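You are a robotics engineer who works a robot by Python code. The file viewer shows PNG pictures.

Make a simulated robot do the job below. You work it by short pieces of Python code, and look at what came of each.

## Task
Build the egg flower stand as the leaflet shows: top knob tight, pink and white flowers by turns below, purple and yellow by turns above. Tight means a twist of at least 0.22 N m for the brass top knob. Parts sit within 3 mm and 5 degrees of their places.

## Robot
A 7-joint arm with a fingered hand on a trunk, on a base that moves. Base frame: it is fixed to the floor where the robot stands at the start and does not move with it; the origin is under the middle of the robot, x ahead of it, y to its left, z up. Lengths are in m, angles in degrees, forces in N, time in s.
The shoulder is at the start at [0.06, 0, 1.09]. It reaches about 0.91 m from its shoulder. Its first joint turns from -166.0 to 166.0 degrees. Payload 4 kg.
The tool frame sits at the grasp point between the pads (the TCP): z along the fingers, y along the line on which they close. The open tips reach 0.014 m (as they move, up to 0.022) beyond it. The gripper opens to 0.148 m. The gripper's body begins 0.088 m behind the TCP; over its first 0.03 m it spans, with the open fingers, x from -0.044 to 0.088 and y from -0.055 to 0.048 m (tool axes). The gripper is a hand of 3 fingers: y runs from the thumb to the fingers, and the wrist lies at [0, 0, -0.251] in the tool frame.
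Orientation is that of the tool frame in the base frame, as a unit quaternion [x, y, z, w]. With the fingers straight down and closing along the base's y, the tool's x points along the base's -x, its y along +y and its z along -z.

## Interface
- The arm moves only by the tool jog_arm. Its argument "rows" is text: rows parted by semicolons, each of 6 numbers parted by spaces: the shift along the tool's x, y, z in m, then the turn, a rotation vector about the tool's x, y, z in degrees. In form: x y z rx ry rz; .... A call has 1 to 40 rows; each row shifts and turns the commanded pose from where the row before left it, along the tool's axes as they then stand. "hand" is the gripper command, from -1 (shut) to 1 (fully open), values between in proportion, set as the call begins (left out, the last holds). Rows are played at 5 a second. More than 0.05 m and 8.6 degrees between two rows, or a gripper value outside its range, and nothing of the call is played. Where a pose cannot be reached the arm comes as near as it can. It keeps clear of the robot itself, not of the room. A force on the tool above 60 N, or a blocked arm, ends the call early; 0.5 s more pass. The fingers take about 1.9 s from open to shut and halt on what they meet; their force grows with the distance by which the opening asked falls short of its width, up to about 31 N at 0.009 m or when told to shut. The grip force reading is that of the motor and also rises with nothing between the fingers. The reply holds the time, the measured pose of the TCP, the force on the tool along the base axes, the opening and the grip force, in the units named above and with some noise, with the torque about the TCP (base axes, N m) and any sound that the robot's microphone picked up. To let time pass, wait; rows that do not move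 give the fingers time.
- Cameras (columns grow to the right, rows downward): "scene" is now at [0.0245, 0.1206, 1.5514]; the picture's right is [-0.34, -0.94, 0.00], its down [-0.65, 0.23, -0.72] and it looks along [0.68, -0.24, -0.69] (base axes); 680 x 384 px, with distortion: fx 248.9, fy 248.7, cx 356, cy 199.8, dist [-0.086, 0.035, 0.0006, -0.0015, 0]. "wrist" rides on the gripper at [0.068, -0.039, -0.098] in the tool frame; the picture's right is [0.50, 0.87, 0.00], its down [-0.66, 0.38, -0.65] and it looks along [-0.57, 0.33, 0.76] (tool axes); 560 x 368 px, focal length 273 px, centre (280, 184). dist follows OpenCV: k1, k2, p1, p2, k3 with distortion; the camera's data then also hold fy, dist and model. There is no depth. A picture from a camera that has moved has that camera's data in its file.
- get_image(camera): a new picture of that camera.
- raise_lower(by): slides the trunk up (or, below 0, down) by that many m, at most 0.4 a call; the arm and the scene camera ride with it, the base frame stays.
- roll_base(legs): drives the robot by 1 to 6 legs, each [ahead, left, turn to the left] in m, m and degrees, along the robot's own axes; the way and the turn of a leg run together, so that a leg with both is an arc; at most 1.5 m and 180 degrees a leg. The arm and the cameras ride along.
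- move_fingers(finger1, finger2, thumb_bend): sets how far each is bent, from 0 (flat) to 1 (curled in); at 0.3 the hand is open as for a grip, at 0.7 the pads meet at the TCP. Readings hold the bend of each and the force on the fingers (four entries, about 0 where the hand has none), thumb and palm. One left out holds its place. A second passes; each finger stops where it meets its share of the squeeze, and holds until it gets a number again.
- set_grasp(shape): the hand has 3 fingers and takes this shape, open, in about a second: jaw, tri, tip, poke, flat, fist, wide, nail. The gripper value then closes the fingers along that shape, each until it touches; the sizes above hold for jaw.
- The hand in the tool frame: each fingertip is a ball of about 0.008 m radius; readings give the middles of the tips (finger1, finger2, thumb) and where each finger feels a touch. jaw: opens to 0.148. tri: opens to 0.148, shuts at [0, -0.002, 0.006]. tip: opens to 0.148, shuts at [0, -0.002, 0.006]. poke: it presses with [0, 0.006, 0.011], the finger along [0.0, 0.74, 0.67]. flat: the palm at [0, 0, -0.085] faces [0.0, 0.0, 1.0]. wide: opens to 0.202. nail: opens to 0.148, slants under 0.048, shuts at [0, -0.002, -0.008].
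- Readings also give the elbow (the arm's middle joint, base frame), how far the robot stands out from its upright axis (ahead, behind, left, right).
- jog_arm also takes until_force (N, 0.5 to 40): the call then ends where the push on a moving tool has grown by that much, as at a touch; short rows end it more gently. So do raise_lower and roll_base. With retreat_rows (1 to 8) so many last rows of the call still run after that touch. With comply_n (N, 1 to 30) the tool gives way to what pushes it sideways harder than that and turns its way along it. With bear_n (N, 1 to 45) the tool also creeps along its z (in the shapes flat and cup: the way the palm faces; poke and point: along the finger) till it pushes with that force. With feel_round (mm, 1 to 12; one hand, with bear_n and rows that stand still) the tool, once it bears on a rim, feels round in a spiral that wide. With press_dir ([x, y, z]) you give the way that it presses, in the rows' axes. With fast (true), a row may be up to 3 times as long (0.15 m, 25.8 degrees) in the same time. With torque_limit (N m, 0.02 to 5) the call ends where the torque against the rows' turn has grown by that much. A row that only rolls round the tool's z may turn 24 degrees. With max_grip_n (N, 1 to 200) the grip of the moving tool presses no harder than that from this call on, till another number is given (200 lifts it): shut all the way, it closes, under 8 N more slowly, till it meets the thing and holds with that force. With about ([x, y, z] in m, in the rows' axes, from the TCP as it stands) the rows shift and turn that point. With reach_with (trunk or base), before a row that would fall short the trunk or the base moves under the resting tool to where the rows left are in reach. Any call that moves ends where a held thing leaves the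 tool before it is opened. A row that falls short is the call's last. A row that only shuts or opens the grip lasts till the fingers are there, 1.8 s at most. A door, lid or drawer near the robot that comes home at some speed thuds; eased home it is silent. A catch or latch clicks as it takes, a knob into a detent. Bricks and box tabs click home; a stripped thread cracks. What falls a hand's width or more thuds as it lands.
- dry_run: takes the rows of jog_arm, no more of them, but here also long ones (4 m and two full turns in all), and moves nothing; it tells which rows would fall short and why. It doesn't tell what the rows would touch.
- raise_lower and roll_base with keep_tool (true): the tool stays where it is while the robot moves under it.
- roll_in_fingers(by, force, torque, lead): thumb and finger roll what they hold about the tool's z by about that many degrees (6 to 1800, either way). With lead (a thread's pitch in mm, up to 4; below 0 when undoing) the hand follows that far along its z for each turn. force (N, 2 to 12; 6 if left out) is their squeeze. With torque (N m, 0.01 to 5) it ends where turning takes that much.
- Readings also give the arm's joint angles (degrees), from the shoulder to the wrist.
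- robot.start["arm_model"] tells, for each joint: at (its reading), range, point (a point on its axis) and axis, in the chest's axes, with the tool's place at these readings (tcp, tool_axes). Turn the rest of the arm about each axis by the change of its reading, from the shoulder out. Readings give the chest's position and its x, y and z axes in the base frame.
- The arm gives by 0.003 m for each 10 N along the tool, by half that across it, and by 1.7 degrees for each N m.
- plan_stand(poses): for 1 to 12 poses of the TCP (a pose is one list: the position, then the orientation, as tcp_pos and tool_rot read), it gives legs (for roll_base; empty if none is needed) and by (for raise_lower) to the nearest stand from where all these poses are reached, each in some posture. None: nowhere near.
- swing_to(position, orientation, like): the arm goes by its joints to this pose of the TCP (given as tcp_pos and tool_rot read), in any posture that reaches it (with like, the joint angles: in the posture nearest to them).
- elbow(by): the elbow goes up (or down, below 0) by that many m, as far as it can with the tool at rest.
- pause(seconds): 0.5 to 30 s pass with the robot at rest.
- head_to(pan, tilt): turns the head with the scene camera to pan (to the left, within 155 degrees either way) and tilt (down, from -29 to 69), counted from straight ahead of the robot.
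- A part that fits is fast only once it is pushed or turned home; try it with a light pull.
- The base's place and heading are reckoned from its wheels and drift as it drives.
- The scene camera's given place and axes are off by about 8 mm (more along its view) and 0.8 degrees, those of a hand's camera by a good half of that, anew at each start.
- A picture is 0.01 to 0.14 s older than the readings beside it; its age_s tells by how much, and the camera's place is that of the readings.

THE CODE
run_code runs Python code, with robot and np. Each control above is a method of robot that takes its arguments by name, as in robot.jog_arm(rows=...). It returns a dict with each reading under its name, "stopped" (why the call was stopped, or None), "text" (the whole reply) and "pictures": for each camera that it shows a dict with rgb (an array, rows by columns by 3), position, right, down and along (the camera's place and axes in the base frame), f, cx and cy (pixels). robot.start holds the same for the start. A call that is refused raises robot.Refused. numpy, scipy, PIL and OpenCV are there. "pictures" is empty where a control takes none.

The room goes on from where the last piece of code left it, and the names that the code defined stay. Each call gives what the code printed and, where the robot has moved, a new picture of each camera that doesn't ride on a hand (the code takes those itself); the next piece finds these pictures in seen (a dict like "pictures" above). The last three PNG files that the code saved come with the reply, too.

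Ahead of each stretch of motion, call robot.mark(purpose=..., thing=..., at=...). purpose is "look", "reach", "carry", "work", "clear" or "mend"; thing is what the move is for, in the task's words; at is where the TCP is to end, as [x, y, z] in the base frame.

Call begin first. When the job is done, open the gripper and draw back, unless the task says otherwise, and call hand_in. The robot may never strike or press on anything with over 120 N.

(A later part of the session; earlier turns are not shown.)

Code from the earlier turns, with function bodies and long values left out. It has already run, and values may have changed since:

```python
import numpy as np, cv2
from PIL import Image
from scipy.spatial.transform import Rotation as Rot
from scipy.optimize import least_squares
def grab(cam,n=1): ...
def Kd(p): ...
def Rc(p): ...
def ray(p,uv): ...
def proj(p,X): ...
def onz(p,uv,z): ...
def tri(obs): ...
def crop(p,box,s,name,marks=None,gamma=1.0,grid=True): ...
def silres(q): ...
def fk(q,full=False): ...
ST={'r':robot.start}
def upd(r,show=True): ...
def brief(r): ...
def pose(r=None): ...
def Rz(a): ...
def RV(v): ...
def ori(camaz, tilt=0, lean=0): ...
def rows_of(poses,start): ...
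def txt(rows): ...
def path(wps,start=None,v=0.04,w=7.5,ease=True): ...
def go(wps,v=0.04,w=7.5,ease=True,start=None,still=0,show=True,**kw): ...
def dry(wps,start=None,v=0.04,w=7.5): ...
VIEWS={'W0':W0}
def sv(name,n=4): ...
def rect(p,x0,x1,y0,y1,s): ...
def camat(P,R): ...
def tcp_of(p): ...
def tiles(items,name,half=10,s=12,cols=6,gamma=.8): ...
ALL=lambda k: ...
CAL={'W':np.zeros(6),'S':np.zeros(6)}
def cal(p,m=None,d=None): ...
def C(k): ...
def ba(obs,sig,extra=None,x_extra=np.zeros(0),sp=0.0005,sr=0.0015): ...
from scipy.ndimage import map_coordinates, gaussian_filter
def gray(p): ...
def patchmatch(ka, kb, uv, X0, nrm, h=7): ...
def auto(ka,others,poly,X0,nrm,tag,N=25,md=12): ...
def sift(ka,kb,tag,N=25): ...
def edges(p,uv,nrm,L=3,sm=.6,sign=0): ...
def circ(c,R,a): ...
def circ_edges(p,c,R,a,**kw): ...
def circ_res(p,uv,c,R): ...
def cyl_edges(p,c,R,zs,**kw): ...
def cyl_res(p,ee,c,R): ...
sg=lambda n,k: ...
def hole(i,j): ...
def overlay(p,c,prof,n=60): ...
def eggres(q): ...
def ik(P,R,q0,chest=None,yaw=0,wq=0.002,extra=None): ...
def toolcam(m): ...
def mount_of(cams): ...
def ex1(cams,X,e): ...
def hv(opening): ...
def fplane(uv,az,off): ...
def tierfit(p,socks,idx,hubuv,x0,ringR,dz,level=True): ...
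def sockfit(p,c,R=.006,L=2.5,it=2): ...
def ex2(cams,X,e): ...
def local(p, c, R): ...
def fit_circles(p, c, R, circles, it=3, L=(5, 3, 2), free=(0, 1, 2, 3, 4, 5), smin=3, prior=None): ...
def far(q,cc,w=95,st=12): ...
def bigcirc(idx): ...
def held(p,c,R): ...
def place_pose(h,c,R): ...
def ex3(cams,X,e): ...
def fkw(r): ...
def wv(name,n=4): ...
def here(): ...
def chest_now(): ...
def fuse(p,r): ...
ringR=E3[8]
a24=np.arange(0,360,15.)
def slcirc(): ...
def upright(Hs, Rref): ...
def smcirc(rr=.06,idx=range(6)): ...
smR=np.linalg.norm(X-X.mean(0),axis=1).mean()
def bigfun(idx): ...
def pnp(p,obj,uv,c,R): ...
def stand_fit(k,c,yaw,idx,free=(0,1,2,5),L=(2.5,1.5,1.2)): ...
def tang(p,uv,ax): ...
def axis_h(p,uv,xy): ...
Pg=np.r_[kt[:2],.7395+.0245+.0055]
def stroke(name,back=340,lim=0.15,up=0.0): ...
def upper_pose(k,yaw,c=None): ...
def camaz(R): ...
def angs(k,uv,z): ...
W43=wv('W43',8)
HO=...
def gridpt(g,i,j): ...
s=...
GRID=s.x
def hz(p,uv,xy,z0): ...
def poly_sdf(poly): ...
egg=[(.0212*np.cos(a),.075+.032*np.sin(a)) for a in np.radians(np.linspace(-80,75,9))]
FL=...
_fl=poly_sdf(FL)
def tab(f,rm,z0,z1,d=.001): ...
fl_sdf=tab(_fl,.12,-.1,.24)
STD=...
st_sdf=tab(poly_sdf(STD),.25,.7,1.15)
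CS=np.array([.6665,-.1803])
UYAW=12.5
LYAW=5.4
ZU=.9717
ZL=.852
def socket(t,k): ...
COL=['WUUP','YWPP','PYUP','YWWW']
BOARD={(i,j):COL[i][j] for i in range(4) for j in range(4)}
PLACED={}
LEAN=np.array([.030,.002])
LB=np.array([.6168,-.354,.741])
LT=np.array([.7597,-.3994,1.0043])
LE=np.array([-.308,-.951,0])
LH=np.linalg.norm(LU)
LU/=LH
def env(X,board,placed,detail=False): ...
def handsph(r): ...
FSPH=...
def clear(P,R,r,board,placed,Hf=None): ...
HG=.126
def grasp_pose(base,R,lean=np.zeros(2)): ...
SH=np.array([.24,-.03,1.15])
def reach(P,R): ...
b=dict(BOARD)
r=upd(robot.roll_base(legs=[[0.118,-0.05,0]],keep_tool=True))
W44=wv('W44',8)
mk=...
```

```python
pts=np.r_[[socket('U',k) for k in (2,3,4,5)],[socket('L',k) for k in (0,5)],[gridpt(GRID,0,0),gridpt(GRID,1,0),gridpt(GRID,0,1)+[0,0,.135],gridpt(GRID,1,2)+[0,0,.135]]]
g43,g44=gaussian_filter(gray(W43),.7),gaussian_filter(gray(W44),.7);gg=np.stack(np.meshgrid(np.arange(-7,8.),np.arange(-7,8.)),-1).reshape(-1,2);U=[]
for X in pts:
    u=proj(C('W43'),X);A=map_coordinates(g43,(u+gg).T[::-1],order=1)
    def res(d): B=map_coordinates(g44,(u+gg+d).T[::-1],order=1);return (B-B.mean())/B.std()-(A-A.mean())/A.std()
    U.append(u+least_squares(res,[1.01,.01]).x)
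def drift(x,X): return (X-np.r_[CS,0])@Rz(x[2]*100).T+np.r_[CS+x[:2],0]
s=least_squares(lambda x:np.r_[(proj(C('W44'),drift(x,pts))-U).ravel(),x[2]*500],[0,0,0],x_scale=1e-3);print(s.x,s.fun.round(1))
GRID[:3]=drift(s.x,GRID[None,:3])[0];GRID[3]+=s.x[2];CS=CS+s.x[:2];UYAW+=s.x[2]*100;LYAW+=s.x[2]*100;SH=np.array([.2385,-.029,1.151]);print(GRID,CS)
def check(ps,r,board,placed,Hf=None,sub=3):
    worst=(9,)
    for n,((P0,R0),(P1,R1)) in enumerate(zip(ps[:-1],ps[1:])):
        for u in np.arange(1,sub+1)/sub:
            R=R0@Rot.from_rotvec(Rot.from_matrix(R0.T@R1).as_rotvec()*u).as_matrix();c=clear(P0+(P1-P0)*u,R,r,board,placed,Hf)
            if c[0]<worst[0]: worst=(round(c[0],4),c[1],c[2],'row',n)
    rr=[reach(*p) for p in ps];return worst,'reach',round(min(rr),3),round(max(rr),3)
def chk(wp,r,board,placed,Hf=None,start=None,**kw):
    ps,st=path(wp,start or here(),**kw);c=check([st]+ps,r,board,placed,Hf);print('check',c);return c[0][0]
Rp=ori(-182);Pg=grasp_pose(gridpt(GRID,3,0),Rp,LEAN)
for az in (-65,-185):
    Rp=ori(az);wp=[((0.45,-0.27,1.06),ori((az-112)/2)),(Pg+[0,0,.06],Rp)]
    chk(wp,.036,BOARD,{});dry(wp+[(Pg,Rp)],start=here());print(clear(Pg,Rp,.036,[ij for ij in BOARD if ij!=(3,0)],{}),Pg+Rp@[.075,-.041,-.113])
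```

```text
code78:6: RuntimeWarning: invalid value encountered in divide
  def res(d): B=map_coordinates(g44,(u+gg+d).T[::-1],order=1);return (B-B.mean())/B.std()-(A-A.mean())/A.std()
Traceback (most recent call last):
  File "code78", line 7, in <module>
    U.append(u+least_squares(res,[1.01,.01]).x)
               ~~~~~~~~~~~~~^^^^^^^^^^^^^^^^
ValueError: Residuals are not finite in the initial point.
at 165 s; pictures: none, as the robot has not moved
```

```python
pts=np.r_[[socket('U',k) for k in (2,3,4,5)],[socket('L',k) for k in (9,6)],[gridpt(GRID,0,0),gridpt(GRID,1,0),gridpt(GRID,0,1)+[0,0,.135],gridpt(GRID,1,2)+[0,0,.135]]]
print(proj(C('W43'),pts).round(0).tolist())
U=[]
for X in pts:
    u=proj(C('W43'),X);A=map_coordinates(g43,(u+gg).T[::-1],order=1)
    def res(d): B=map_coordinates(g44,(u+gg+d).T[::-1],order=1);return (B-B.mean())/B.std()-(A-A.mean())/A.std()
    U.append(u+least_squares(res,[1.01,.01]).x)
def drift(x,X): return (X-np.r_[CS,0])@Rz(x[2]*100).T+np.r_[CS+x[:2],0]
s=least_squares(lambda x:np.r_[(proj(C('W44'),drift(x,pts))-U).ravel(),x[2]*500],[0,0,0],x_scale=1e-3);print(s.x,s.fun.round(1))
GRID[:3]=drift(s.x,GRID[None,:3])[0];GRID[3]+=s.x[2];CS=CS+s.x[:2];UYAW+=s.x[2]*100;LYAW+=s.x[2]*100;SH=np.array([.2385,-.029,1.151]);print(GRID,CS)
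def check(ps,r,board,placed,Hf=None,sub=3):
    worst=(9,)
    for n,((P0,R0),(P1,R1)) in enumerate(zip(ps[:-1],ps[1:])):
        for u in np.arange(1,sub+1)/sub:
            R=R0@Rot.from_rotvec(Rot.from_matrix(R0.T@R1).as_rotvec()*u).as_matrix();c=clear(P0+(P1-P0)*u,R,r,board,placed,Hf)
            if c[0]<worst[0]: worst=(round(c[0],4),c[1],c[2],'row',n)
    rr=[reach(*p) for p in ps];return worst,'reach',round(min(rr),3),round(max(rr),3)
def chk(wp,r,board,placed,Hf=None,start=None,**kw):
    ps,st=path(wp,start or here(),**kw);c=check([st]+ps,r,board,placed,Hf);print('check',c);return c[0][0]
Rp=ori(-182);Pg=grasp_pose(gridpt(GRID,3,0),Rp,LEAN)
for az in (-65,-185):
    Rp=ori(az);wp=[((0.45,-0.27,1.06),ori((az-112)/2)),(Pg+[0,0,.06],Rp)]
    chk(wp,.036,BOARD,{});dry(wp+[(Pg,Rp)],start=here());print(clear(Pg,Rp,.036,[ij for ij in BOARD if ij!=(3,0)],{}),Pg+Rp@[.075,-.041,-.113])
```

```text
[[212.0, 17.0], [230.0, 104.0], [296.0, 132.0], [361.0, 93.0], [392.0, 41.0], [247.0, 114.0], [228.0, 175.0], [192.0, 177.0], [224.0, 257.0], [195.0, 280.0]]
[ 0.0017  0.0001 -0.0006] [ 0.1 -0.1  0.1 -0.2 -0.1 -0.2 -0.3 -0.  -0.3  0.1  0.   0.2  0.1 -0.   0.8 -0.1 -0.  -0.   0.   0.1 -0.3]
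[ 0.2761 -0.322   0.7748 -0.1872  0.0681] [ 0.6682 -0.1802]
check ((np.float64(0.0404), (3, 0), 0, 'row', 12), 'reach', np.float64(0.303), np.float64(0.473))
13 every row is in reach
fingertips at the last pose, as now bent (base frame): [[0.301, -0.292, 0.9], [0.296, -0.354, 0.9], [0.244, -0.319, 0.9]]
(np.float64(0.012637290179524651), (2, 1), 16) [ 0.2456 -0.2434  1.0193]
check ((np.float64(0.0404), (3, 0), 24, 'row', 12), 'reach', np.float64(0.303), np.float64(0.473))
13 every row is in reach
fingertips at the last pose, as now bent (base frame): [[0.296, -0.354, 0.9], [0.245, -0.319, 0.899], [0.301, -0.292, 0.899]]
(np.float64(0.012637290179524623), (2, 1), 4) [ 0.3648 -0.3311  1.0193]
at 165 s; pictures: scene
```

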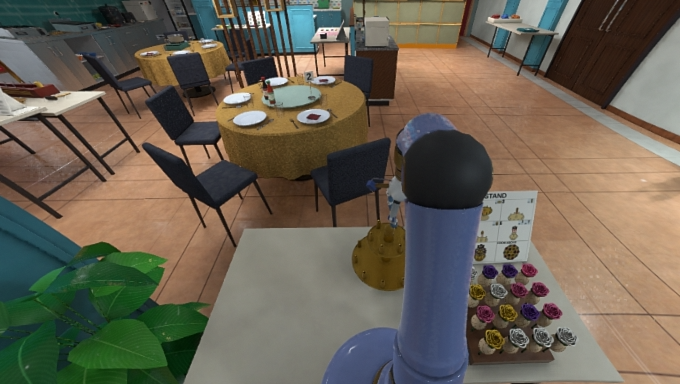

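```python
Rp=ori(-185);Pg=grasp_pose(gridpt(GRID,3,0),Rp,LEAN)
r=go([((0.45,-0.27,1.055),ori(-148)),(Pg+[0,0,.05],Rp)],start=here(),still=1)
W45=wv('W45',6);print(W45['dfk'])
def flmarks(p,base,ax):
    ax=np.array(ax)/np.linalg.norm(ax)
    return proj(p,np.r_[circ(base+ax*.134,.0225,a24),circ(base+ax*.141,.005,a24),circ(base+ax*.113,.0205,a24),[base,base+ax*.038]])
crop(W45,(0,0,560,368),2.5,'a.png',gamma=.7)
crop(W45,(200,20,350,190),6,'b.png',gamma=.7,marks=flmarks(C('W45'),gridpt(GRID,3,0),np.r_[LEAN,1]))
```

```text
t 168.3 stop None P [0.2802, -0.3209, 0.9552] F [0.6, 0.8, 0.2] T [-0.03, 0.04, -0.02] open 0.0566 grip 0.0 [0.0, 0.1, 0.0, 0.0, 0.0, 0.0] q [47.2, 15.1, -37.4, 139.0, 18.1, 30.0, 25.6]
   err mm [ 0.3258  0.8075 -1.1325] deg [-0.0748  0.1437  0.0869]
[ 0.3433 -0.1708  0.1168]
at 168 s; pictures: scene, a.png, b.png
```

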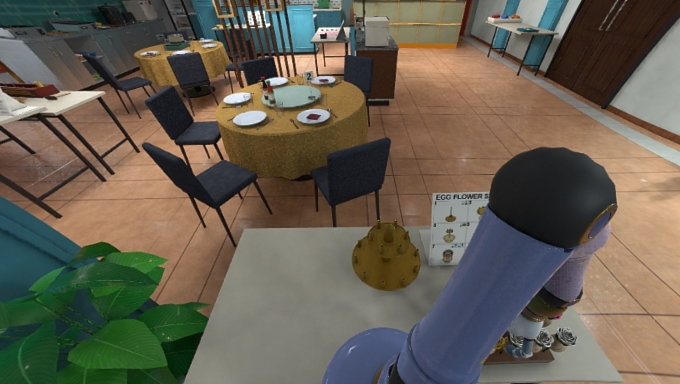

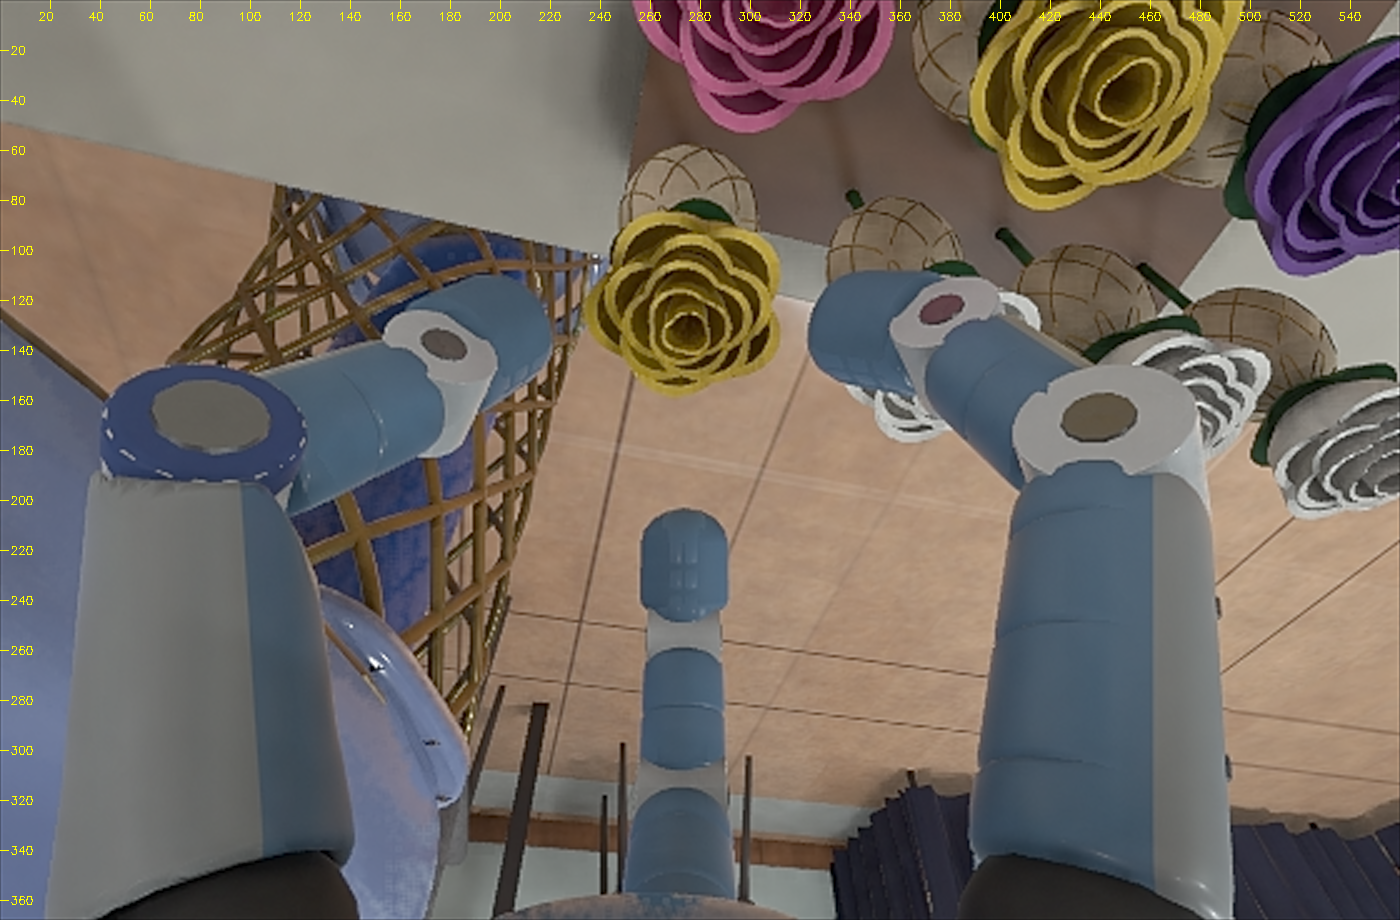

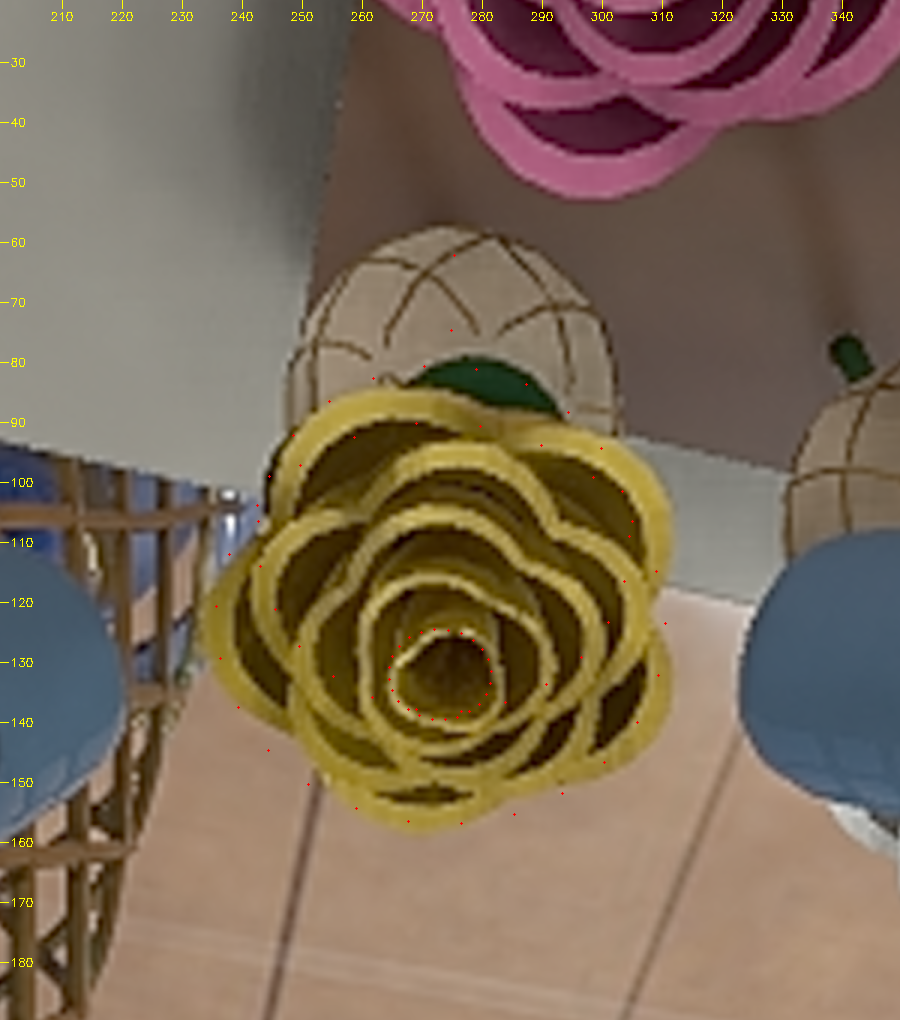

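```python
import time
print(Pg,Rp,here(),FSPH,BOARD,CAL)
print(ST['r'].keys())
print(ST['r']['text'])
```

```text
[ 0.2799 -0.3217  0.9063] [[ 0.8192 -0.5736  0.    ]
 [-0.5736 -0.8192  0.    ]
 [ 0.      0.     -1.    ]] (array([ 0.2799, -0.321 ,  0.9557]), array([[ 0.8204, -0.5718, -0.0026],
       [-0.5719, -0.8204, -0.003 ],
       [-0.0004,  0.004 , -1.    ]])) [[ 0.      0.     -0.028   0.0022]
 [ 0.      0.     -0.02    0.0022]
 [ 0.      0.     -0.012   0.0022]
 [ 0.      0.     -0.004   0.0022]
 [ 0.      0.      0.004   0.0022]
 [ 0.      0.      0.012   0.0022]
 [ 0.      0.      0.02    0.0022]
 [ 0.      0.      0.028   0.0022]
 [ 0.      0.      0.036   0.0022]
 [ 0.      0.      0.055   0.014 ]
 [ 0.      0.      0.066   0.02  ]
 [ 0.      0.      0.075   0.0213]
 [ 0.      0.      0.086   0.02  ]
 [ 0.      0.      0.097   0.013 ]
 [ 0.016   0.      0.114   0.005 ]
 [ 0.0139  0.008   0.114   0.005 ]
 [ 0.008   0.0139  0.114   0.005 ]
 [ 0.      0.016   0.114   0.005 ]
 [-0.008   0.0139  0.114   0.005 ]
 [-0.0139  0.008   0.114   0.005 ]
 [-0.016   0.      0.114   0.005 ]
 [-0.0139 -0.008   0.114   0.005 ]
 [-0.008  -0.0139  0.114   0.005 ]
 [-0.     -0.016   0.114   0.005 ]
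 [ 0.008  -0.0139  0.114   0.005 ]
 [ 0.0139 -0.008   0.114   0.005 ]
 [ 0.0155  0.      0.124   0.005 ]
 [ 0.0134  0.0077  0.124   0.005 ]
 [ 0.0078  0.0134  0.124   0.005 ]
 [ 0.      0.0155  0.124   0.005 ]
 [-0.0077  0.0134  0.124   0.005 ]
 [-0.0134  0.0077  0.124   0.005 ]
 [-0.0155  0.      0.124   0.005 ]
 [-0.0134 -0.0078  0.124   0.005 ]
 [-0.0078 -0.0134  0.124   0.005 ]
 [-0.     -0.0155  0.124   0.005 ]
 [ 0.0078 -0.0134  0.124   0.005 ]
 [ 0.0134 -0.0078  0.124   0.005 ]
 [ 0.0185  0.      0.134   0.005 ]
 [ 0.016   0.0092  0.134   0.005 ]
 [ 0.0093  0.016   0.134   0.005 ]
 [ 0.      0.0185  0.134   0.005 ]
 [-0.0092  0.016   0.134   0.005 ]
 [-0.016   0.0092  0.134   0.005 ]
 [-0.0185  0.      0.134   0.005 ]
 [-0.016  -0.0093  0.134   0.005 ]
 [-0.0093 -0.016   0.134   0.005 ]
 [-0.     -0.0185  0.134   0.005 ]
 [ 0.0093 -0.016   0.134   0.005 ]
 [ 0.016  -0.0093  0.134   0.005 ]] {(0, 0): 'W', (0, 1): 'U', (0, 2): 'U', (0, 3): 'P', (1, 0): 'Y', (1, 1): 'W', (1, 2): 'P', (1, 3): 'P', (2, 0): 'P', (2, 1): 'Y', (2, 2): 'U', (2, 3): 'P', (3, 0): 'Y', (3, 1): 'W', (3, 2): 'W', (3, 3): 'W'} {'W': array([ 0.0037, -0.0014, -0.0046, -0.0025,  0.0045,  0.0018]), 'S': array([-0.0027, -0.0098, -0.0067,  0.0042, -0.01  ,  0.0033])}
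dict_keys(['stopped', 'text', 'time', 'tcp_pos', 'tool_rot', 'ft_force', 'wrist_torque', 'opening', 'finger_force', 'shape', 'bend', 'finger forces', 'fingertips', 'joint angles', 'elbow', "joints allow a turn about the tool's z of", 'trunk travel left (down, up)', 'robot x, y, heading', 'stands out', 'chest position', 'chest axes', 'head pan, tilt', 'pictures'])
time: 168.3
tcp_pos: [0.2802, -0.3209, 0.9552]
tool_rot: [0.954, -0.3, -0.001, 0.001]
ft_force: [0.6, 0.8, 0.2]
wrist_torque: [-0.03, 0.04, -0.02]
opening: 0.0566
finger_force: 0.0
shape: jaw
bend: [0.55, 0.55, 0.55]
finger forces: [0.0, 0.1, 0.0, 0.0, 0.0, 0.0]
fingertips: [[0.0318, 0.0173, 0.0057], [-0.0312, 0.0178, 0.0062], [0.0003, -0.0357, 0.0064]]
joint angles: [47.2, 15.1, -37.4, 139.0, 18.1, 30.0, 25.6]
elbow: [0.3025, -0.1264, 1.4688]
joints allow a turn about the tool's z of: [190.0, -270.0]
trunk travel left (down, up): [-0.586, 0.004]
robot x, y, heading: [0.1781, -0.029, -0.3]
stands out: [0.261, 0.313, 0.315, 0.362]
chest position: [0.1792, -0.0291, 1.1506]
chest axes: [[1.0, 0.0012, -0.0001], [-0.0012, 1.0, -0.0001], [0.0001, 0.0001, 1.0]]
head pan, tilt: [-19.7, 43.8]
at 168 s; pictures: none, as the robot has not moved
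```

```python
robot.mark(purpose='reach',thing='yellow flower',at=list(map(float,Pg)))
chk([(Pg,Rp)],.036,BOARD,PLACED)
r=go([(Pg,Rp)],start=here(),v=.025,max_grip_n=5)
p=wv('W46');Image.fromarray(p['img'].clip(0,255).astype(np.uint8)).resize((1120,736),Image.BICUBIC).save('w.png')
print(here())
```

```text
check ((np.float64(0.0055), (3, 0), 0, 'row', 2), 'reach', np.float64(0.296), np.float64(0.299))
t 169.3 stop None P [0.2811, -0.3211, 0.9064] F [-0.2, 0.8, -0.8] T [0.0, 0.03, -0.04] open 0.0566 grip 0.1 [0.1, 0.0, 0.0, 0.0, 0.1, 0.0] q [57.0, 23.8, -27.4, 139.5, 30.4, 22.2, 13.9]
   err mm [1.2258 0.6075 0.0675] deg [ 0.4028 -0.2472  0.1962]
(array([ 0.2811, -0.3215,  0.9068]), array([[ 0.822 , -0.5695,  0.0063],
       [-0.5696, -0.8219,  0.0056],
       [ 0.002 , -0.0082, -1.    ]]))
at 169 s; pictures: scene, w.png
```

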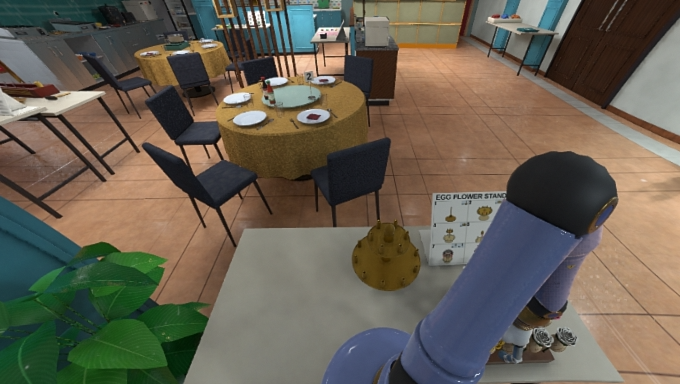

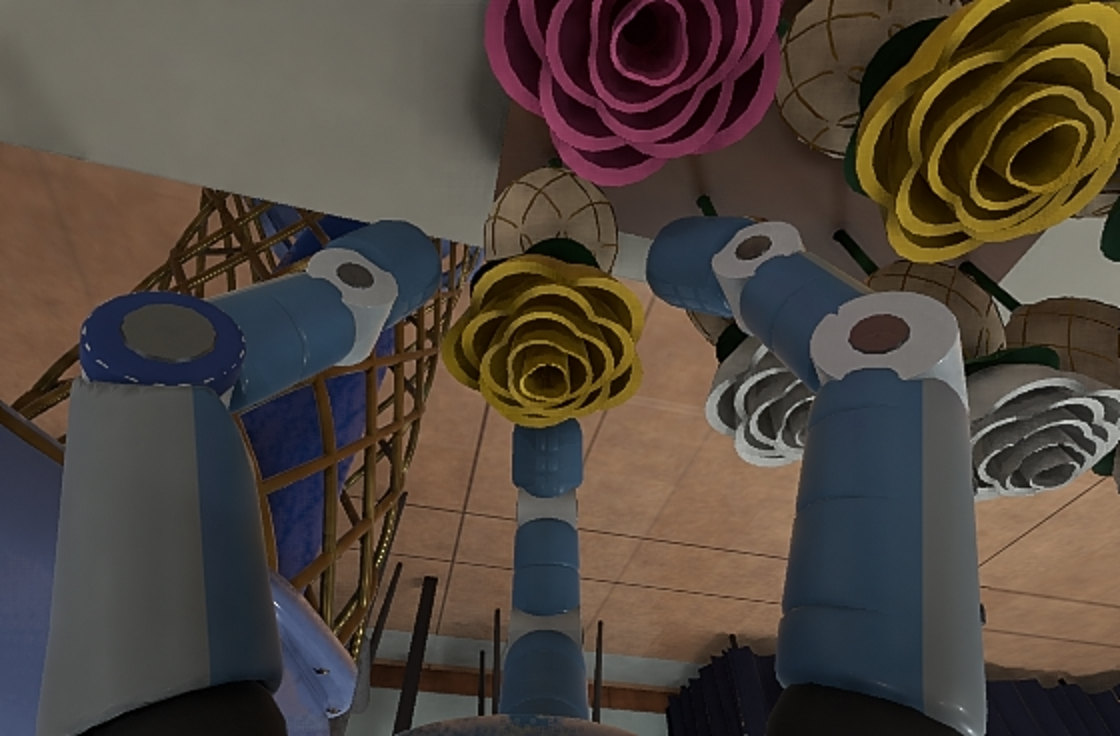

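```python
Z=lambda n:txt(np.zeros((n,6)))
r=upd(robot.jog_arm(rows=Z(3),hand=-1,max_grip_n=5))
print(r['text'])
p=wv('W47');Image.fromarray(p['img'].clip(0,255).astype(np.uint8)).resize((1120,736),Image.BICUBIC).save('w.png')
print(here())
```

```text
t 170.9 stop None P [0.281, -0.3215, 0.906] F [0.6, 0.5, -0.5] T [0.03, -0.01, -0.02] open 0.0399 grip 4.7 [4.2, 3.9, 0.0, 0.0, 4.1, 0.1] q [57.2, 23.9, -27.3, 139.5, 30.6, 22.2, 13.7]
time: 170.9
tcp_pos: [0.281, -0.3215, 0.906]
tool_rot: [0.954, -0.299, 0.002, -0.004]
ft_force: [0.6, 0.5, -0.5]
mean force: [-0.01, 0.08, 0.0]
wrist_torque: [0.03, -0.01, -0.02]
opening: 0.0399
finger_force: 4.7
shape: jaw
bend: [0.59, 0.59, 0.6]
finger forces: [4.2, 3.9, 0.0, 0.0, 4.1, 0.1]
fingertips: [[0.0242, 0.0143, 0.0065], [-0.0248, 0.0156, 0.006], [-0.0003, -0.0267, 0.0058]]
touch: [[0.0188, 0.0122, 0.0036], [-0.0195, 0.0131, 0.0037], [-0.0001, -0.0209, 0.0038]]
joint angles: [57.2, 23.9, -27.3, 139.5, 30.6, 22.2, 13.7]
elbow: [0.3148, -0.1767, 1.4479]
joints allow a turn about the tool's z of: [190.0, -280.0]
trunk travel left (down, up): [-0.586, 0.004]
robot x, y, heading: [0.1781, -0.029, -0.3]
stands out: [0.261, 0.313, 0.315, 0.359]
chest position: [0.1791, -0.0293, 1.1506]
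chest axes: [[1.0, 0.0012, 0.0], [-0.0012, 1.0, 0.0], [0.0, 0.0, 1.0]]
head pan, tilt: [-19.7, 43.8]
(array([ 0.281 , -0.3217,  0.9064]), array([[ 0.8213, -0.5704,  0.0074],
       [-0.5705, -0.8213,  0.0058],
       [ 0.0027, -0.009 , -1.    ]]))
at 171 s; pictures: scene, w.png
```

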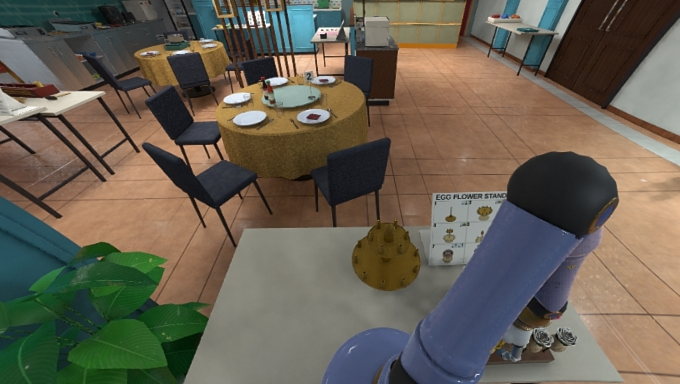

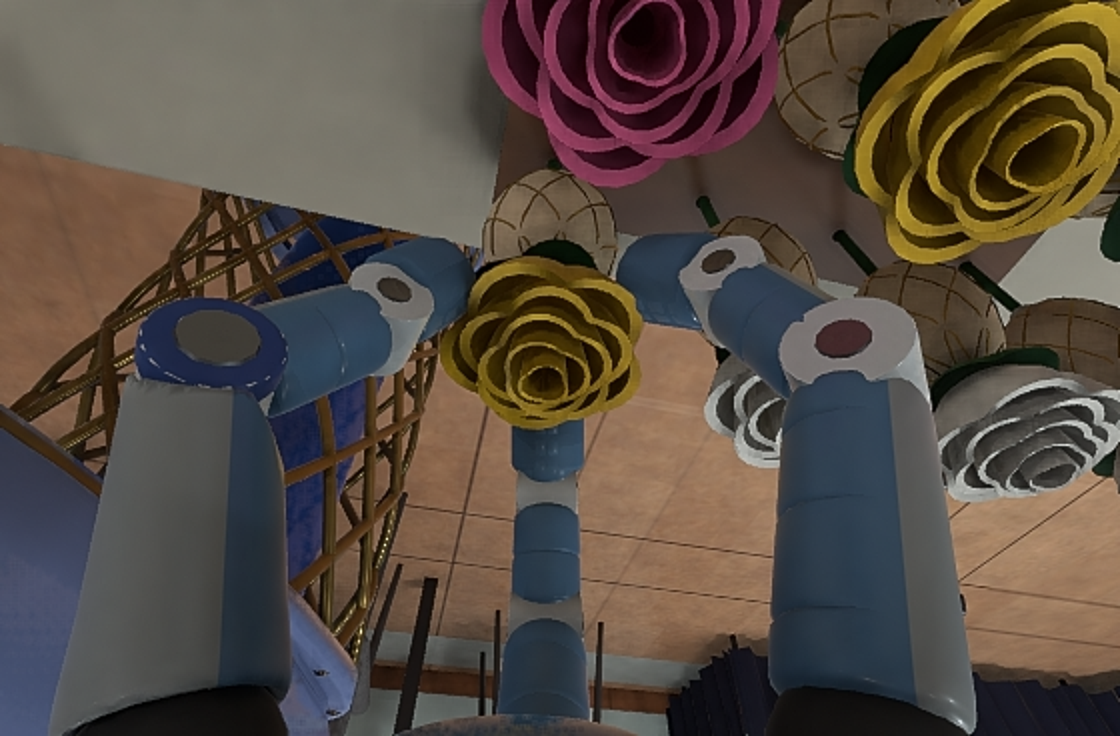

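```python
def unit(v): v=np.array(v,float);return v/np.linalg.norm(v)
def rot_z_to(a):
    a=unit(a);v=np.cross([0,0,1],a);s=np.linalg.norm(v)
    return np.eye(3) if s<1e-9 else Rot.from_rotvec(v/s*np.arctan2(s,a[2])).as_matrix()
P0,R0=here()
b0=gridpt(GRID,3,0)
tc=np.array(ST['r']['touch'])
def c3(t):
    A=2*(t[1:,:2]-t[0,:2]);b=(t[1:,:2]**2).sum(1)-(t[0,:2]**2).sum();c=np.linalg.solve(A,b);return np.r_[c,t[:,2].mean()],np.linalg.norm(t[0,:2]-c)
cc,rr=c3(tc);cw=P0+R0@cc;print('rose centre tool',cc,rr,'world',cw,'h',cw[2]-b0[2],'lean',(cw-b0)[:2]/(cw[2]-b0[2]))
ax=unit(cw-b0)
Hf=(R0.T@(b0-P0),R0.T@rot_z_to(ax));print(Hf)
B2={k:v for k,v in BOARD.items() if k!=(3,0)}
S=socket('U',5)
R1=upright(Hf,ori(-125));P1=S+[0,0,.044]-R1@Hf[0]
print(P1,camaz(R1))
wp=[(P0+ax*.035,R0),(P0+ax*.075+[0,.003,0],R0),(P0+[.05,.045,.17],upright(Hf,ori(-172))),(P1+[-.15,-.012,.012],upright(Hf,ori(-140))),(P1,R1)]
chk(wp,.028,B2,{},Hf,start=(P0,R0),v=.045)
dry(wp,start=(P0,R0))
ps,_=path(wp,(P0,R0),v=.045);print(np.round(rows_of(ps,(P0,R0)),3))
```

```text
rose centre tool [-0.0006  0.0013  0.0037] 0.022246398569771186 world [ 0.2797 -0.3225  0.9026] h 0.12780721661330097 lean [ 0.0284 -0.0039]
(array([-0.0042,  0.0042,  0.1315]), array([[ 0.8209, -0.5704,  0.0283],
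       [-0.57  , -0.8214, -0.022 ],
       [ 0.0358,  0.002 , -0.9994]]))
[ 0.708  -0.2225  1.1473] -125.34160725724945
check ((np.float64(0.0107), 'table', 148, 'row', 0), 'reach', np.float64(0.297), np.float64(0.564))
15 every row is in reach
fingertips at the last pose, as now bent (base frame): [[0.737, -0.227, 1.139], [0.693, -0.248, 1.138], [0.698, -0.2, 1.14]]
[[ 0.    -0.    -0.017 -0.     0.    -0.   ]
 [ 0.    -0.002 -0.042  0.     0.     0.   ]
 [-0.    -0.009 -0.04   0.207  0.277 -2.808]
 [ 0.005 -0.022 -0.035  0.313  0.419 -4.252]
 [ 0.012 -0.026 -0.03   0.335  0.448 -4.548]
 [ 0.024 -0.024 -0.024  0.221  0.009 -6.159]
 [ 0.032 -0.019 -0.019  0.156 -0.122 -5.519]
 [ 0.036 -0.015 -0.015  0.144 -0.112 -5.089]
 [ 0.038 -0.011 -0.012  0.14  -0.109 -4.939]
 [ 0.04  -0.007 -0.008  0.141 -0.11  -4.994]
 [ 0.041 -0.002 -0.003  0.149 -0.116 -5.264]
 [ 0.042  0.002  0.001  0.128 -0.1   -4.523]
 [ 0.041  0.006  0.002  0.118 -0.092 -4.171]
 [ 0.04   0.01   0.005  0.116 -0.09  -4.091]
 [ 0.023  0.008  0.005  0.068 -0.053 -2.408]
 [ 0.009  0.004  0.002  0.028 -0.022 -0.99 ]]
at 171 s; pictures: scene
```

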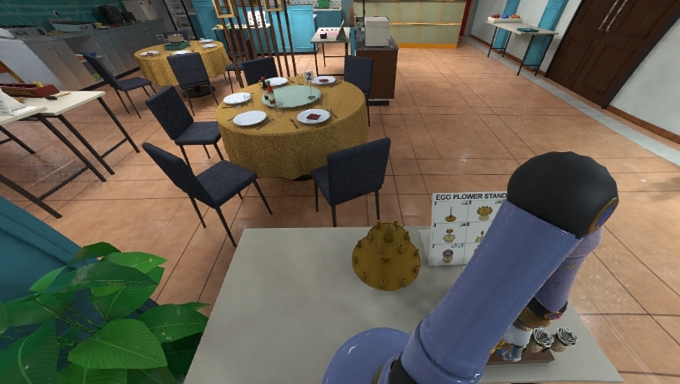

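```python
robot.mark(purpose='carry',thing='yellow flower',at=list(map(float,S+[0,0,.1315])))
r=go([(P0+ax*.06,R0)],start=(P0,R0),v=.014)
print({k:r.get(k) for k in('touch','fingertips','mean force')})
p=wv('W48');q=C('W48');P,R=tcp_of(VIEWS['W48'])
b=P+R@Hf[0];a=R@Hf[1][:,2]
crop(p,(200,20,360,230),5,'w.png',marks=proj(q,np.array([b+a*h for h in(-.035,-.03,-.025,-.02,0,.038)])),gamma=.7)
```

```text
t 172.6 stop None P [0.2811, -0.3225, 0.9676] F [-0.6, 0.7, 0.5] T [-0.01, 0.01, 0.03] open 0.0409 grip 4.8 [4.2, 3.8, 0.0, 0.0, 3.9, 0.0] q [45.9, 13.4, -38.7, 138.0, 16.2, 32.8, 27.3]
   err mm [-1.5759 -0.5432  1.2714] deg [-0.0749  0.1004 -0.021 ]
{'touch': [[0.0188, 0.0127, 0.0042], [-0.0194, 0.0134, 0.0042], [0.0009, -0.0208, 0.0039]], 'fingertips': [[0.0242, 0.0143, 0.0065], [-0.0248, 0.0156, 0.006], [-0.0003, -0.0267, 0.0058]], 'mean force': None}
at 173 s; pictures: scene, w.png
```

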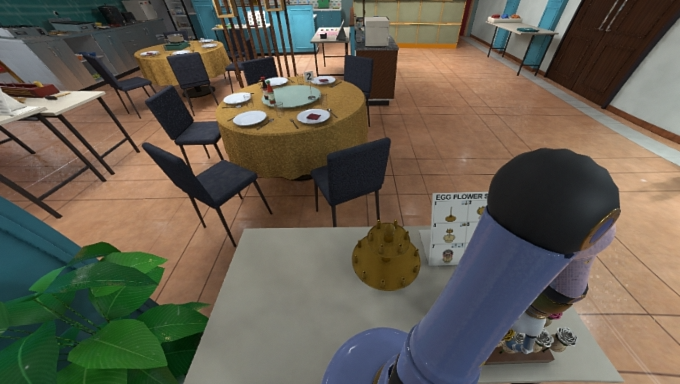

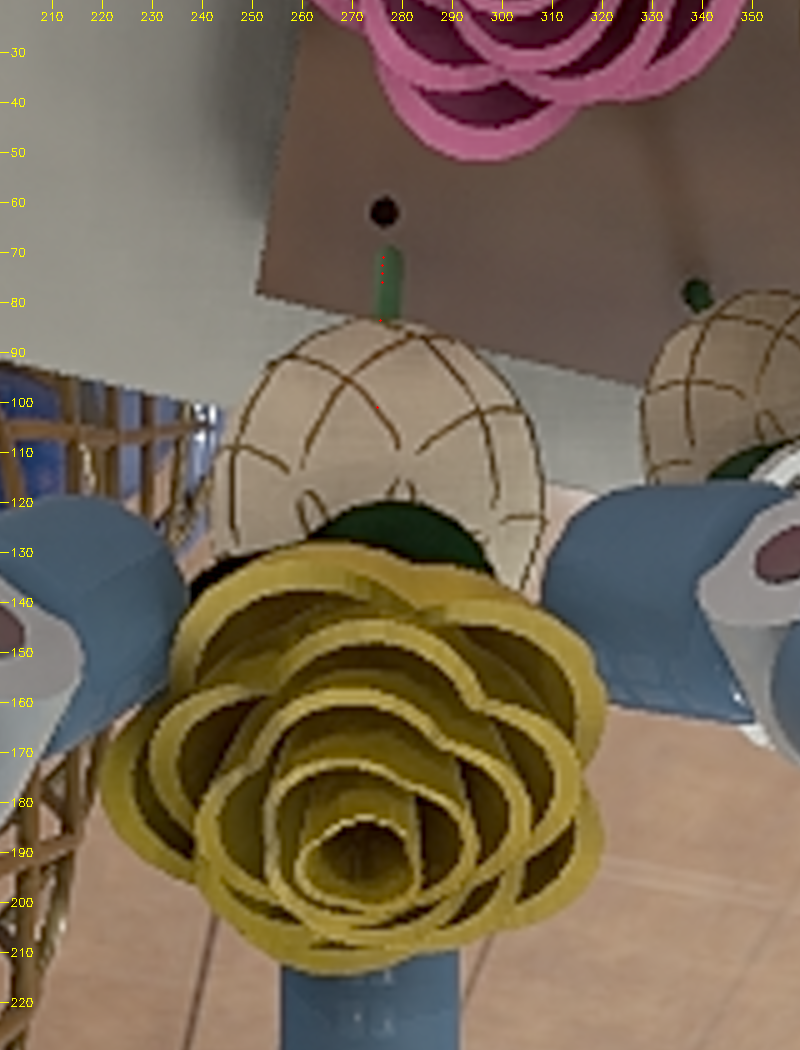

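```python
a=crop(VIEWS['W47'],(235,55,320,140),7,None,gamma=.6);b=crop(VIEWS['W48'],(235,55,320,140),7,None,gamma=.6)
Image.fromarray(np.hstack([a,b])).save('w.png')
TC=toolcam(CAL['W']);print(TC)
print(proj(TC,np.array([Hf[0]+Hf[1][:,2]*h for h in(-.035,-.03,-.025,0,.075)])))
print(proj(C('W48'),gridpt(GRID,3,0)))
```

```text
{'position': array([ 0.0734, -0.0378, -0.1005]), 'right': array([ 0.5014,  0.8652, -0.0046]), 'down': array([-0.6544,  0.3757, -0.6562]), 'along': array([-0.566 ,  0.332 ,  0.7546]), 'f': 273.2, 'cx': 280.0, 'cy': 184.0}
[[276.1502  70.9291]
 [276.0904  72.5668]
 [276.0288  74.255 ]
 [275.6898  83.5411]
 [274.2199 123.8031]]
[275.4972  61.6699]
at 173 s; pictures: w.png
```

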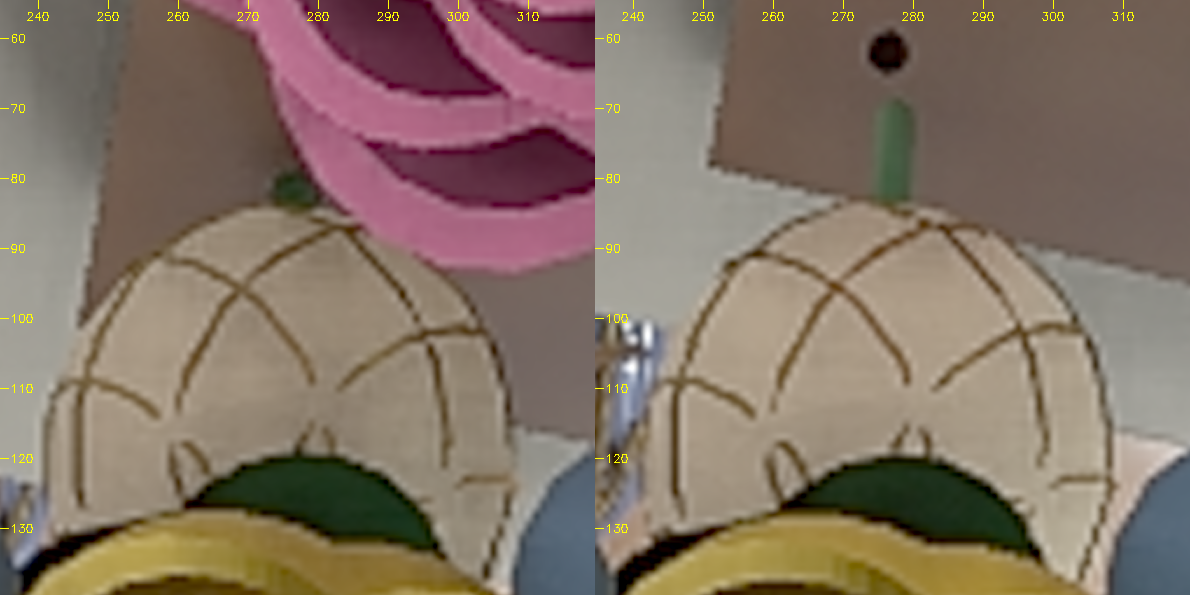

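```python
DST=.030
def inhand(uv,cc,hg):
    v=ray(TC,np.array(uv,float));o=TC['position']-cc;L=hg+DST
    t=-(o@v)+np.sqrt((o@v)**2-o@o+L*L);X=TC['position']+t*v;a=unit(cc-X)
    return X+a*DST,rot_z_to(-a)@np.diag([1,-1,-1.])
Hf=inhand((277.4,71.2),cc,.1278);print(Hf)
st=here()
R1=upright(Hf,ori(-125));P1=S+[0,0,DST+.009]-R1@Hf[0]
wp=[(P0+ax*.085+[0,.004,0],R0),(P0+[.05,.045,.17],upright(Hf,ori(-172))),(P1+[-.15,-.012,.016],upright(Hf,ori(-140))),(P1,R1)]
if chk(wp,.028,B2,{},Hf,start=st,v=.042)>.004:
    r=go(wp,start=st,v=.042)
    del BOARD[(3,0)]
    p=wv('W49');q=C('W49');P,R=tcp_of(VIEWS['W49'])
    b=P+R@Hf[0];a=R@Hf[1][:,2];print(b-S,a)
    crop(p,(240,30,320,110),10,'w.png',marks=np.r_[proj(q,np.array([b-a*DST])),proj(q,circ(S,.0062,a24))],gamma=.7)
    Image.fromarray(p['img'].clip(0,255).astype(np.uint8)).resize((1120,736),Image.BICUBIC).save('w2.png')
```

```text
(array([-0.0028,  0.0045,  0.1314]), array([[ 0.9998, -0.0002,  0.0174],
       [ 0.0002, -0.9997, -0.0248],
       [ 0.0174,  0.0248, -0.9995]]))
check ((np.float64(0.0085), 'stand', 148, 'row', 14), 'reach', np.float64(0.305), np.float64(0.564))
t 176.1 stop None P [0.7097, -0.2242, 1.1393] F [-0.2, 0.1, -0.7] T [0.01, 0.0, 0.01] open 0.0415 grip 5.0 [4.5, 4.5, 0.1, 0.1, 3.1, 0.0] q [15.1, 28.3, -12.5, 75.8, 7.4, 77.4, 37.4]
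   err mm [ 1.633  -1.6621 -2.9423] deg [ 0.0418  0.3417 -0.0366]
[-0.     -0.0023  0.0368] [0.0069 0.0018 1.    ]
at 176 s; pictures: scene, w.png, w2.png
```

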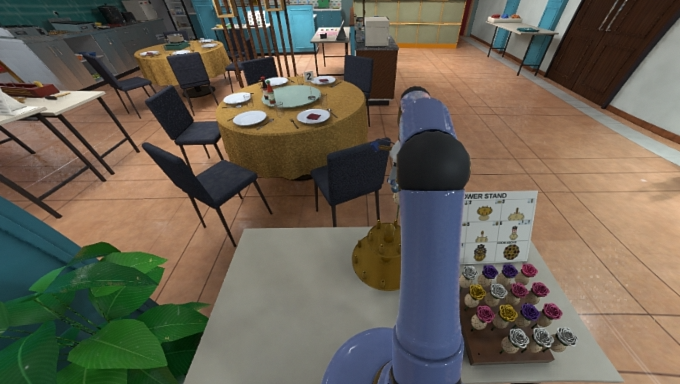

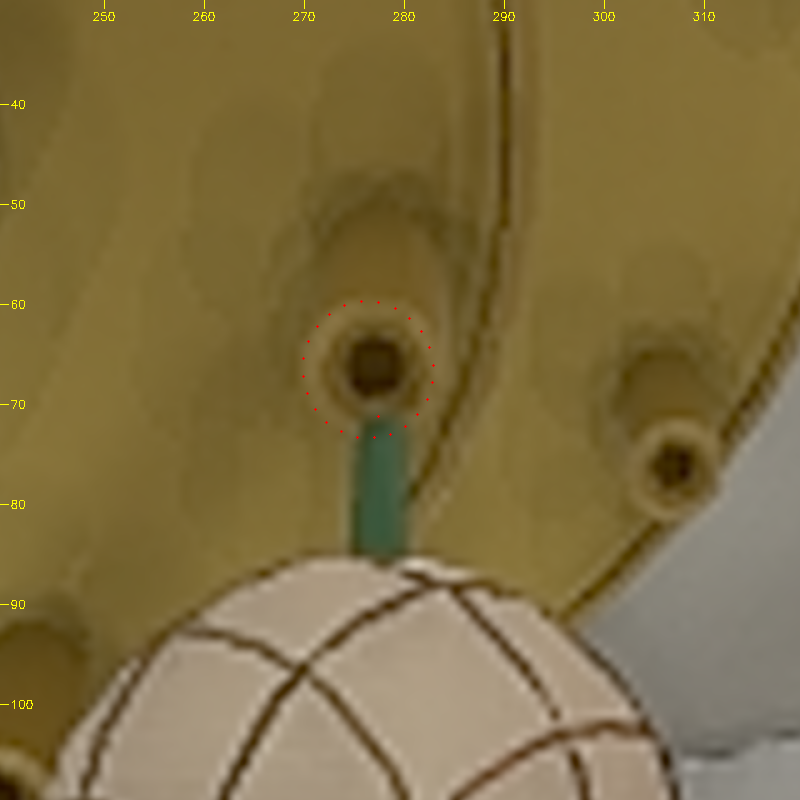

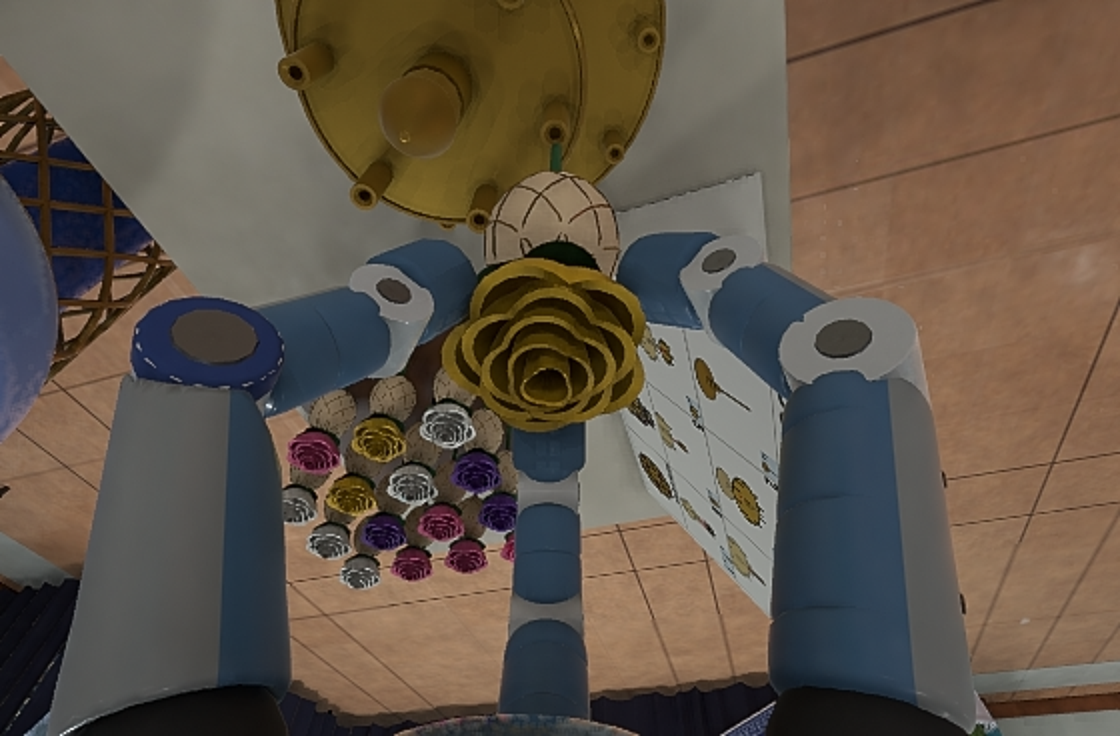

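```python
def find_tip(p,uv0,W=14):
    im=p['img'];g=(im[...,1]-im[...,0])/(im[...,1]+im[...,0]+8)   # stem: more green than red
    x0,y0=int(round(uv0[0])),int(round(uv0[1]));sub=g[y0-W:y0+W+12,x0-W:x0+W+1]
    from scipy import ndimage as ndi
    lab,n=ndi.label(sub>.1);best=None
    for l in range(1,n+1):
        yy,xx=np.nonzero(lab==l)
        if len(yy)<12 or xx.max()-xx.min()>9: continue
        top=np.array([xx[yy<=yy.min()+2].mean()+x0-W,yy.min()+y0-W+2.]);d=np.linalg.norm(top-uv0)
        if best is None or d<best[0]: best=(d,top,yy.max()-yy.min())
    top=best[1];x0,y0=int(round(top[0])),int(round(top[1]))
    ys,xs=np.mgrid[y0-5:y0+int(min(8,best[2]-3)),x0-6:x0+7];gg=g[ys,xs]
    def f(x):
        dx=xs-x[0]-x[5]*np.maximum(ys-x[1],0);dy=np.minimum(ys-x[1],0);d=np.hypot(dx,dy)-x[2]
        return np.r_[(x[3]+(x[4]-x[3])/(1+np.exp(d/.55))-gg).ravel(),(x[2]-2.5)*.2,x[5]*.5]
    s=least_squares(f,[top[0],top[1],2.5,np.median(gg),gg.max(),0],loss='soft_l1',f_scale=.03)
    return s.x[:2],s.x[2]
def find_hole(p,uv0,W=5):
    g=gaussian_filter(p['img'][...,:2].mean(-1),.5);x0,y0=int(round(uv0[0])),int(round(uv0[1]))
    gs=gaussian_filter(g,1.2)[y0-W:y0+W+1,x0-W:x0+W+1];j,i=np.unravel_index(gs.argmin(),gs.shape);x0+=i-W;y0+=j-W
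    ys,xs=np.mgrid[y0-5:y0+6,x0-5:x0+6];m=np.hypot(xs-x0,ys-y0)<4.6;gg=g[ys,xs][m];xs,ys=xs[m],ys[m]
    s=least_squares(lambda x:x[3]+(x[4]-x[3])/(1+np.exp((np.hypot(xs-x[0],ys-x[1])-x[2])/.5))-gg,[x0,y0,2.7,gg.max(),gg.min()],loss='soft_l1',f_scale=3)
    return s.x[:2],s.x[2]
def rose_c(r=None):
    r=r or ST['r'];t=np.array(r['touch'],float);return c3(t)
print(find_tip(VIEWS['W48'],(277,71)),find_tip(VIEWS['W49'],(277,72)),find_hole(VIEWS['W49'],proj(q,S)),proj(q,S))
print(ST['r']['touch'],rose_c())
tip,_=find_tip(VIEWS['W49'],(277,72));ho,_=find_hole(VIEWS['W49'],proj(q,S))
Hf=inhand(tip,cc,.1278);Sm=onz(q,ho,ZU-.001);print(Sm-S)
b=P+R@Hf[0];a=R@Hf[1][:,2];print('tip-socket',b-a*DST-Sm,a)
c_,R_,E,res=fit_circles(q,S,np.eye(3),[(np.zeros(3),.0062,np.arange(0,360,10.))],L=(2,1.5,1.2),free=(0,1),smin=2);print(c_-S,res,len(E))
crop(VIEWS['W49'],(260,50,295,90),22,'w.png',marks=np.r_[[tip,ho],E],gamma=.7)
```

```text
(array([277.3059,  71.7538]), np.float64(2.5369373881850734)) (array([277.7206,  74.0777]), np.float64(2.356758133219009)) (array([277.0988,  66.3241]), np.float64(2.9829959430779223)) [276.2966  66.5962]
[[0.0181, 0.0121, 0.0042], [-0.0194, 0.0125, 0.0036], [0.0002, -0.0215, 0.0046]] (array([-0.0008,  0.0006,  0.0041]), np.float64(0.022108896970058585))
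[ 0.0006 -0.0005 -0.001 ]
tip-socket [-0.0021 -0.0042  0.0078] [0.0149 0.0163 0.9998]
[0.0008 0.0009 0.    ] 0.47657194275687376 30
at 176 s; pictures: w.png
```

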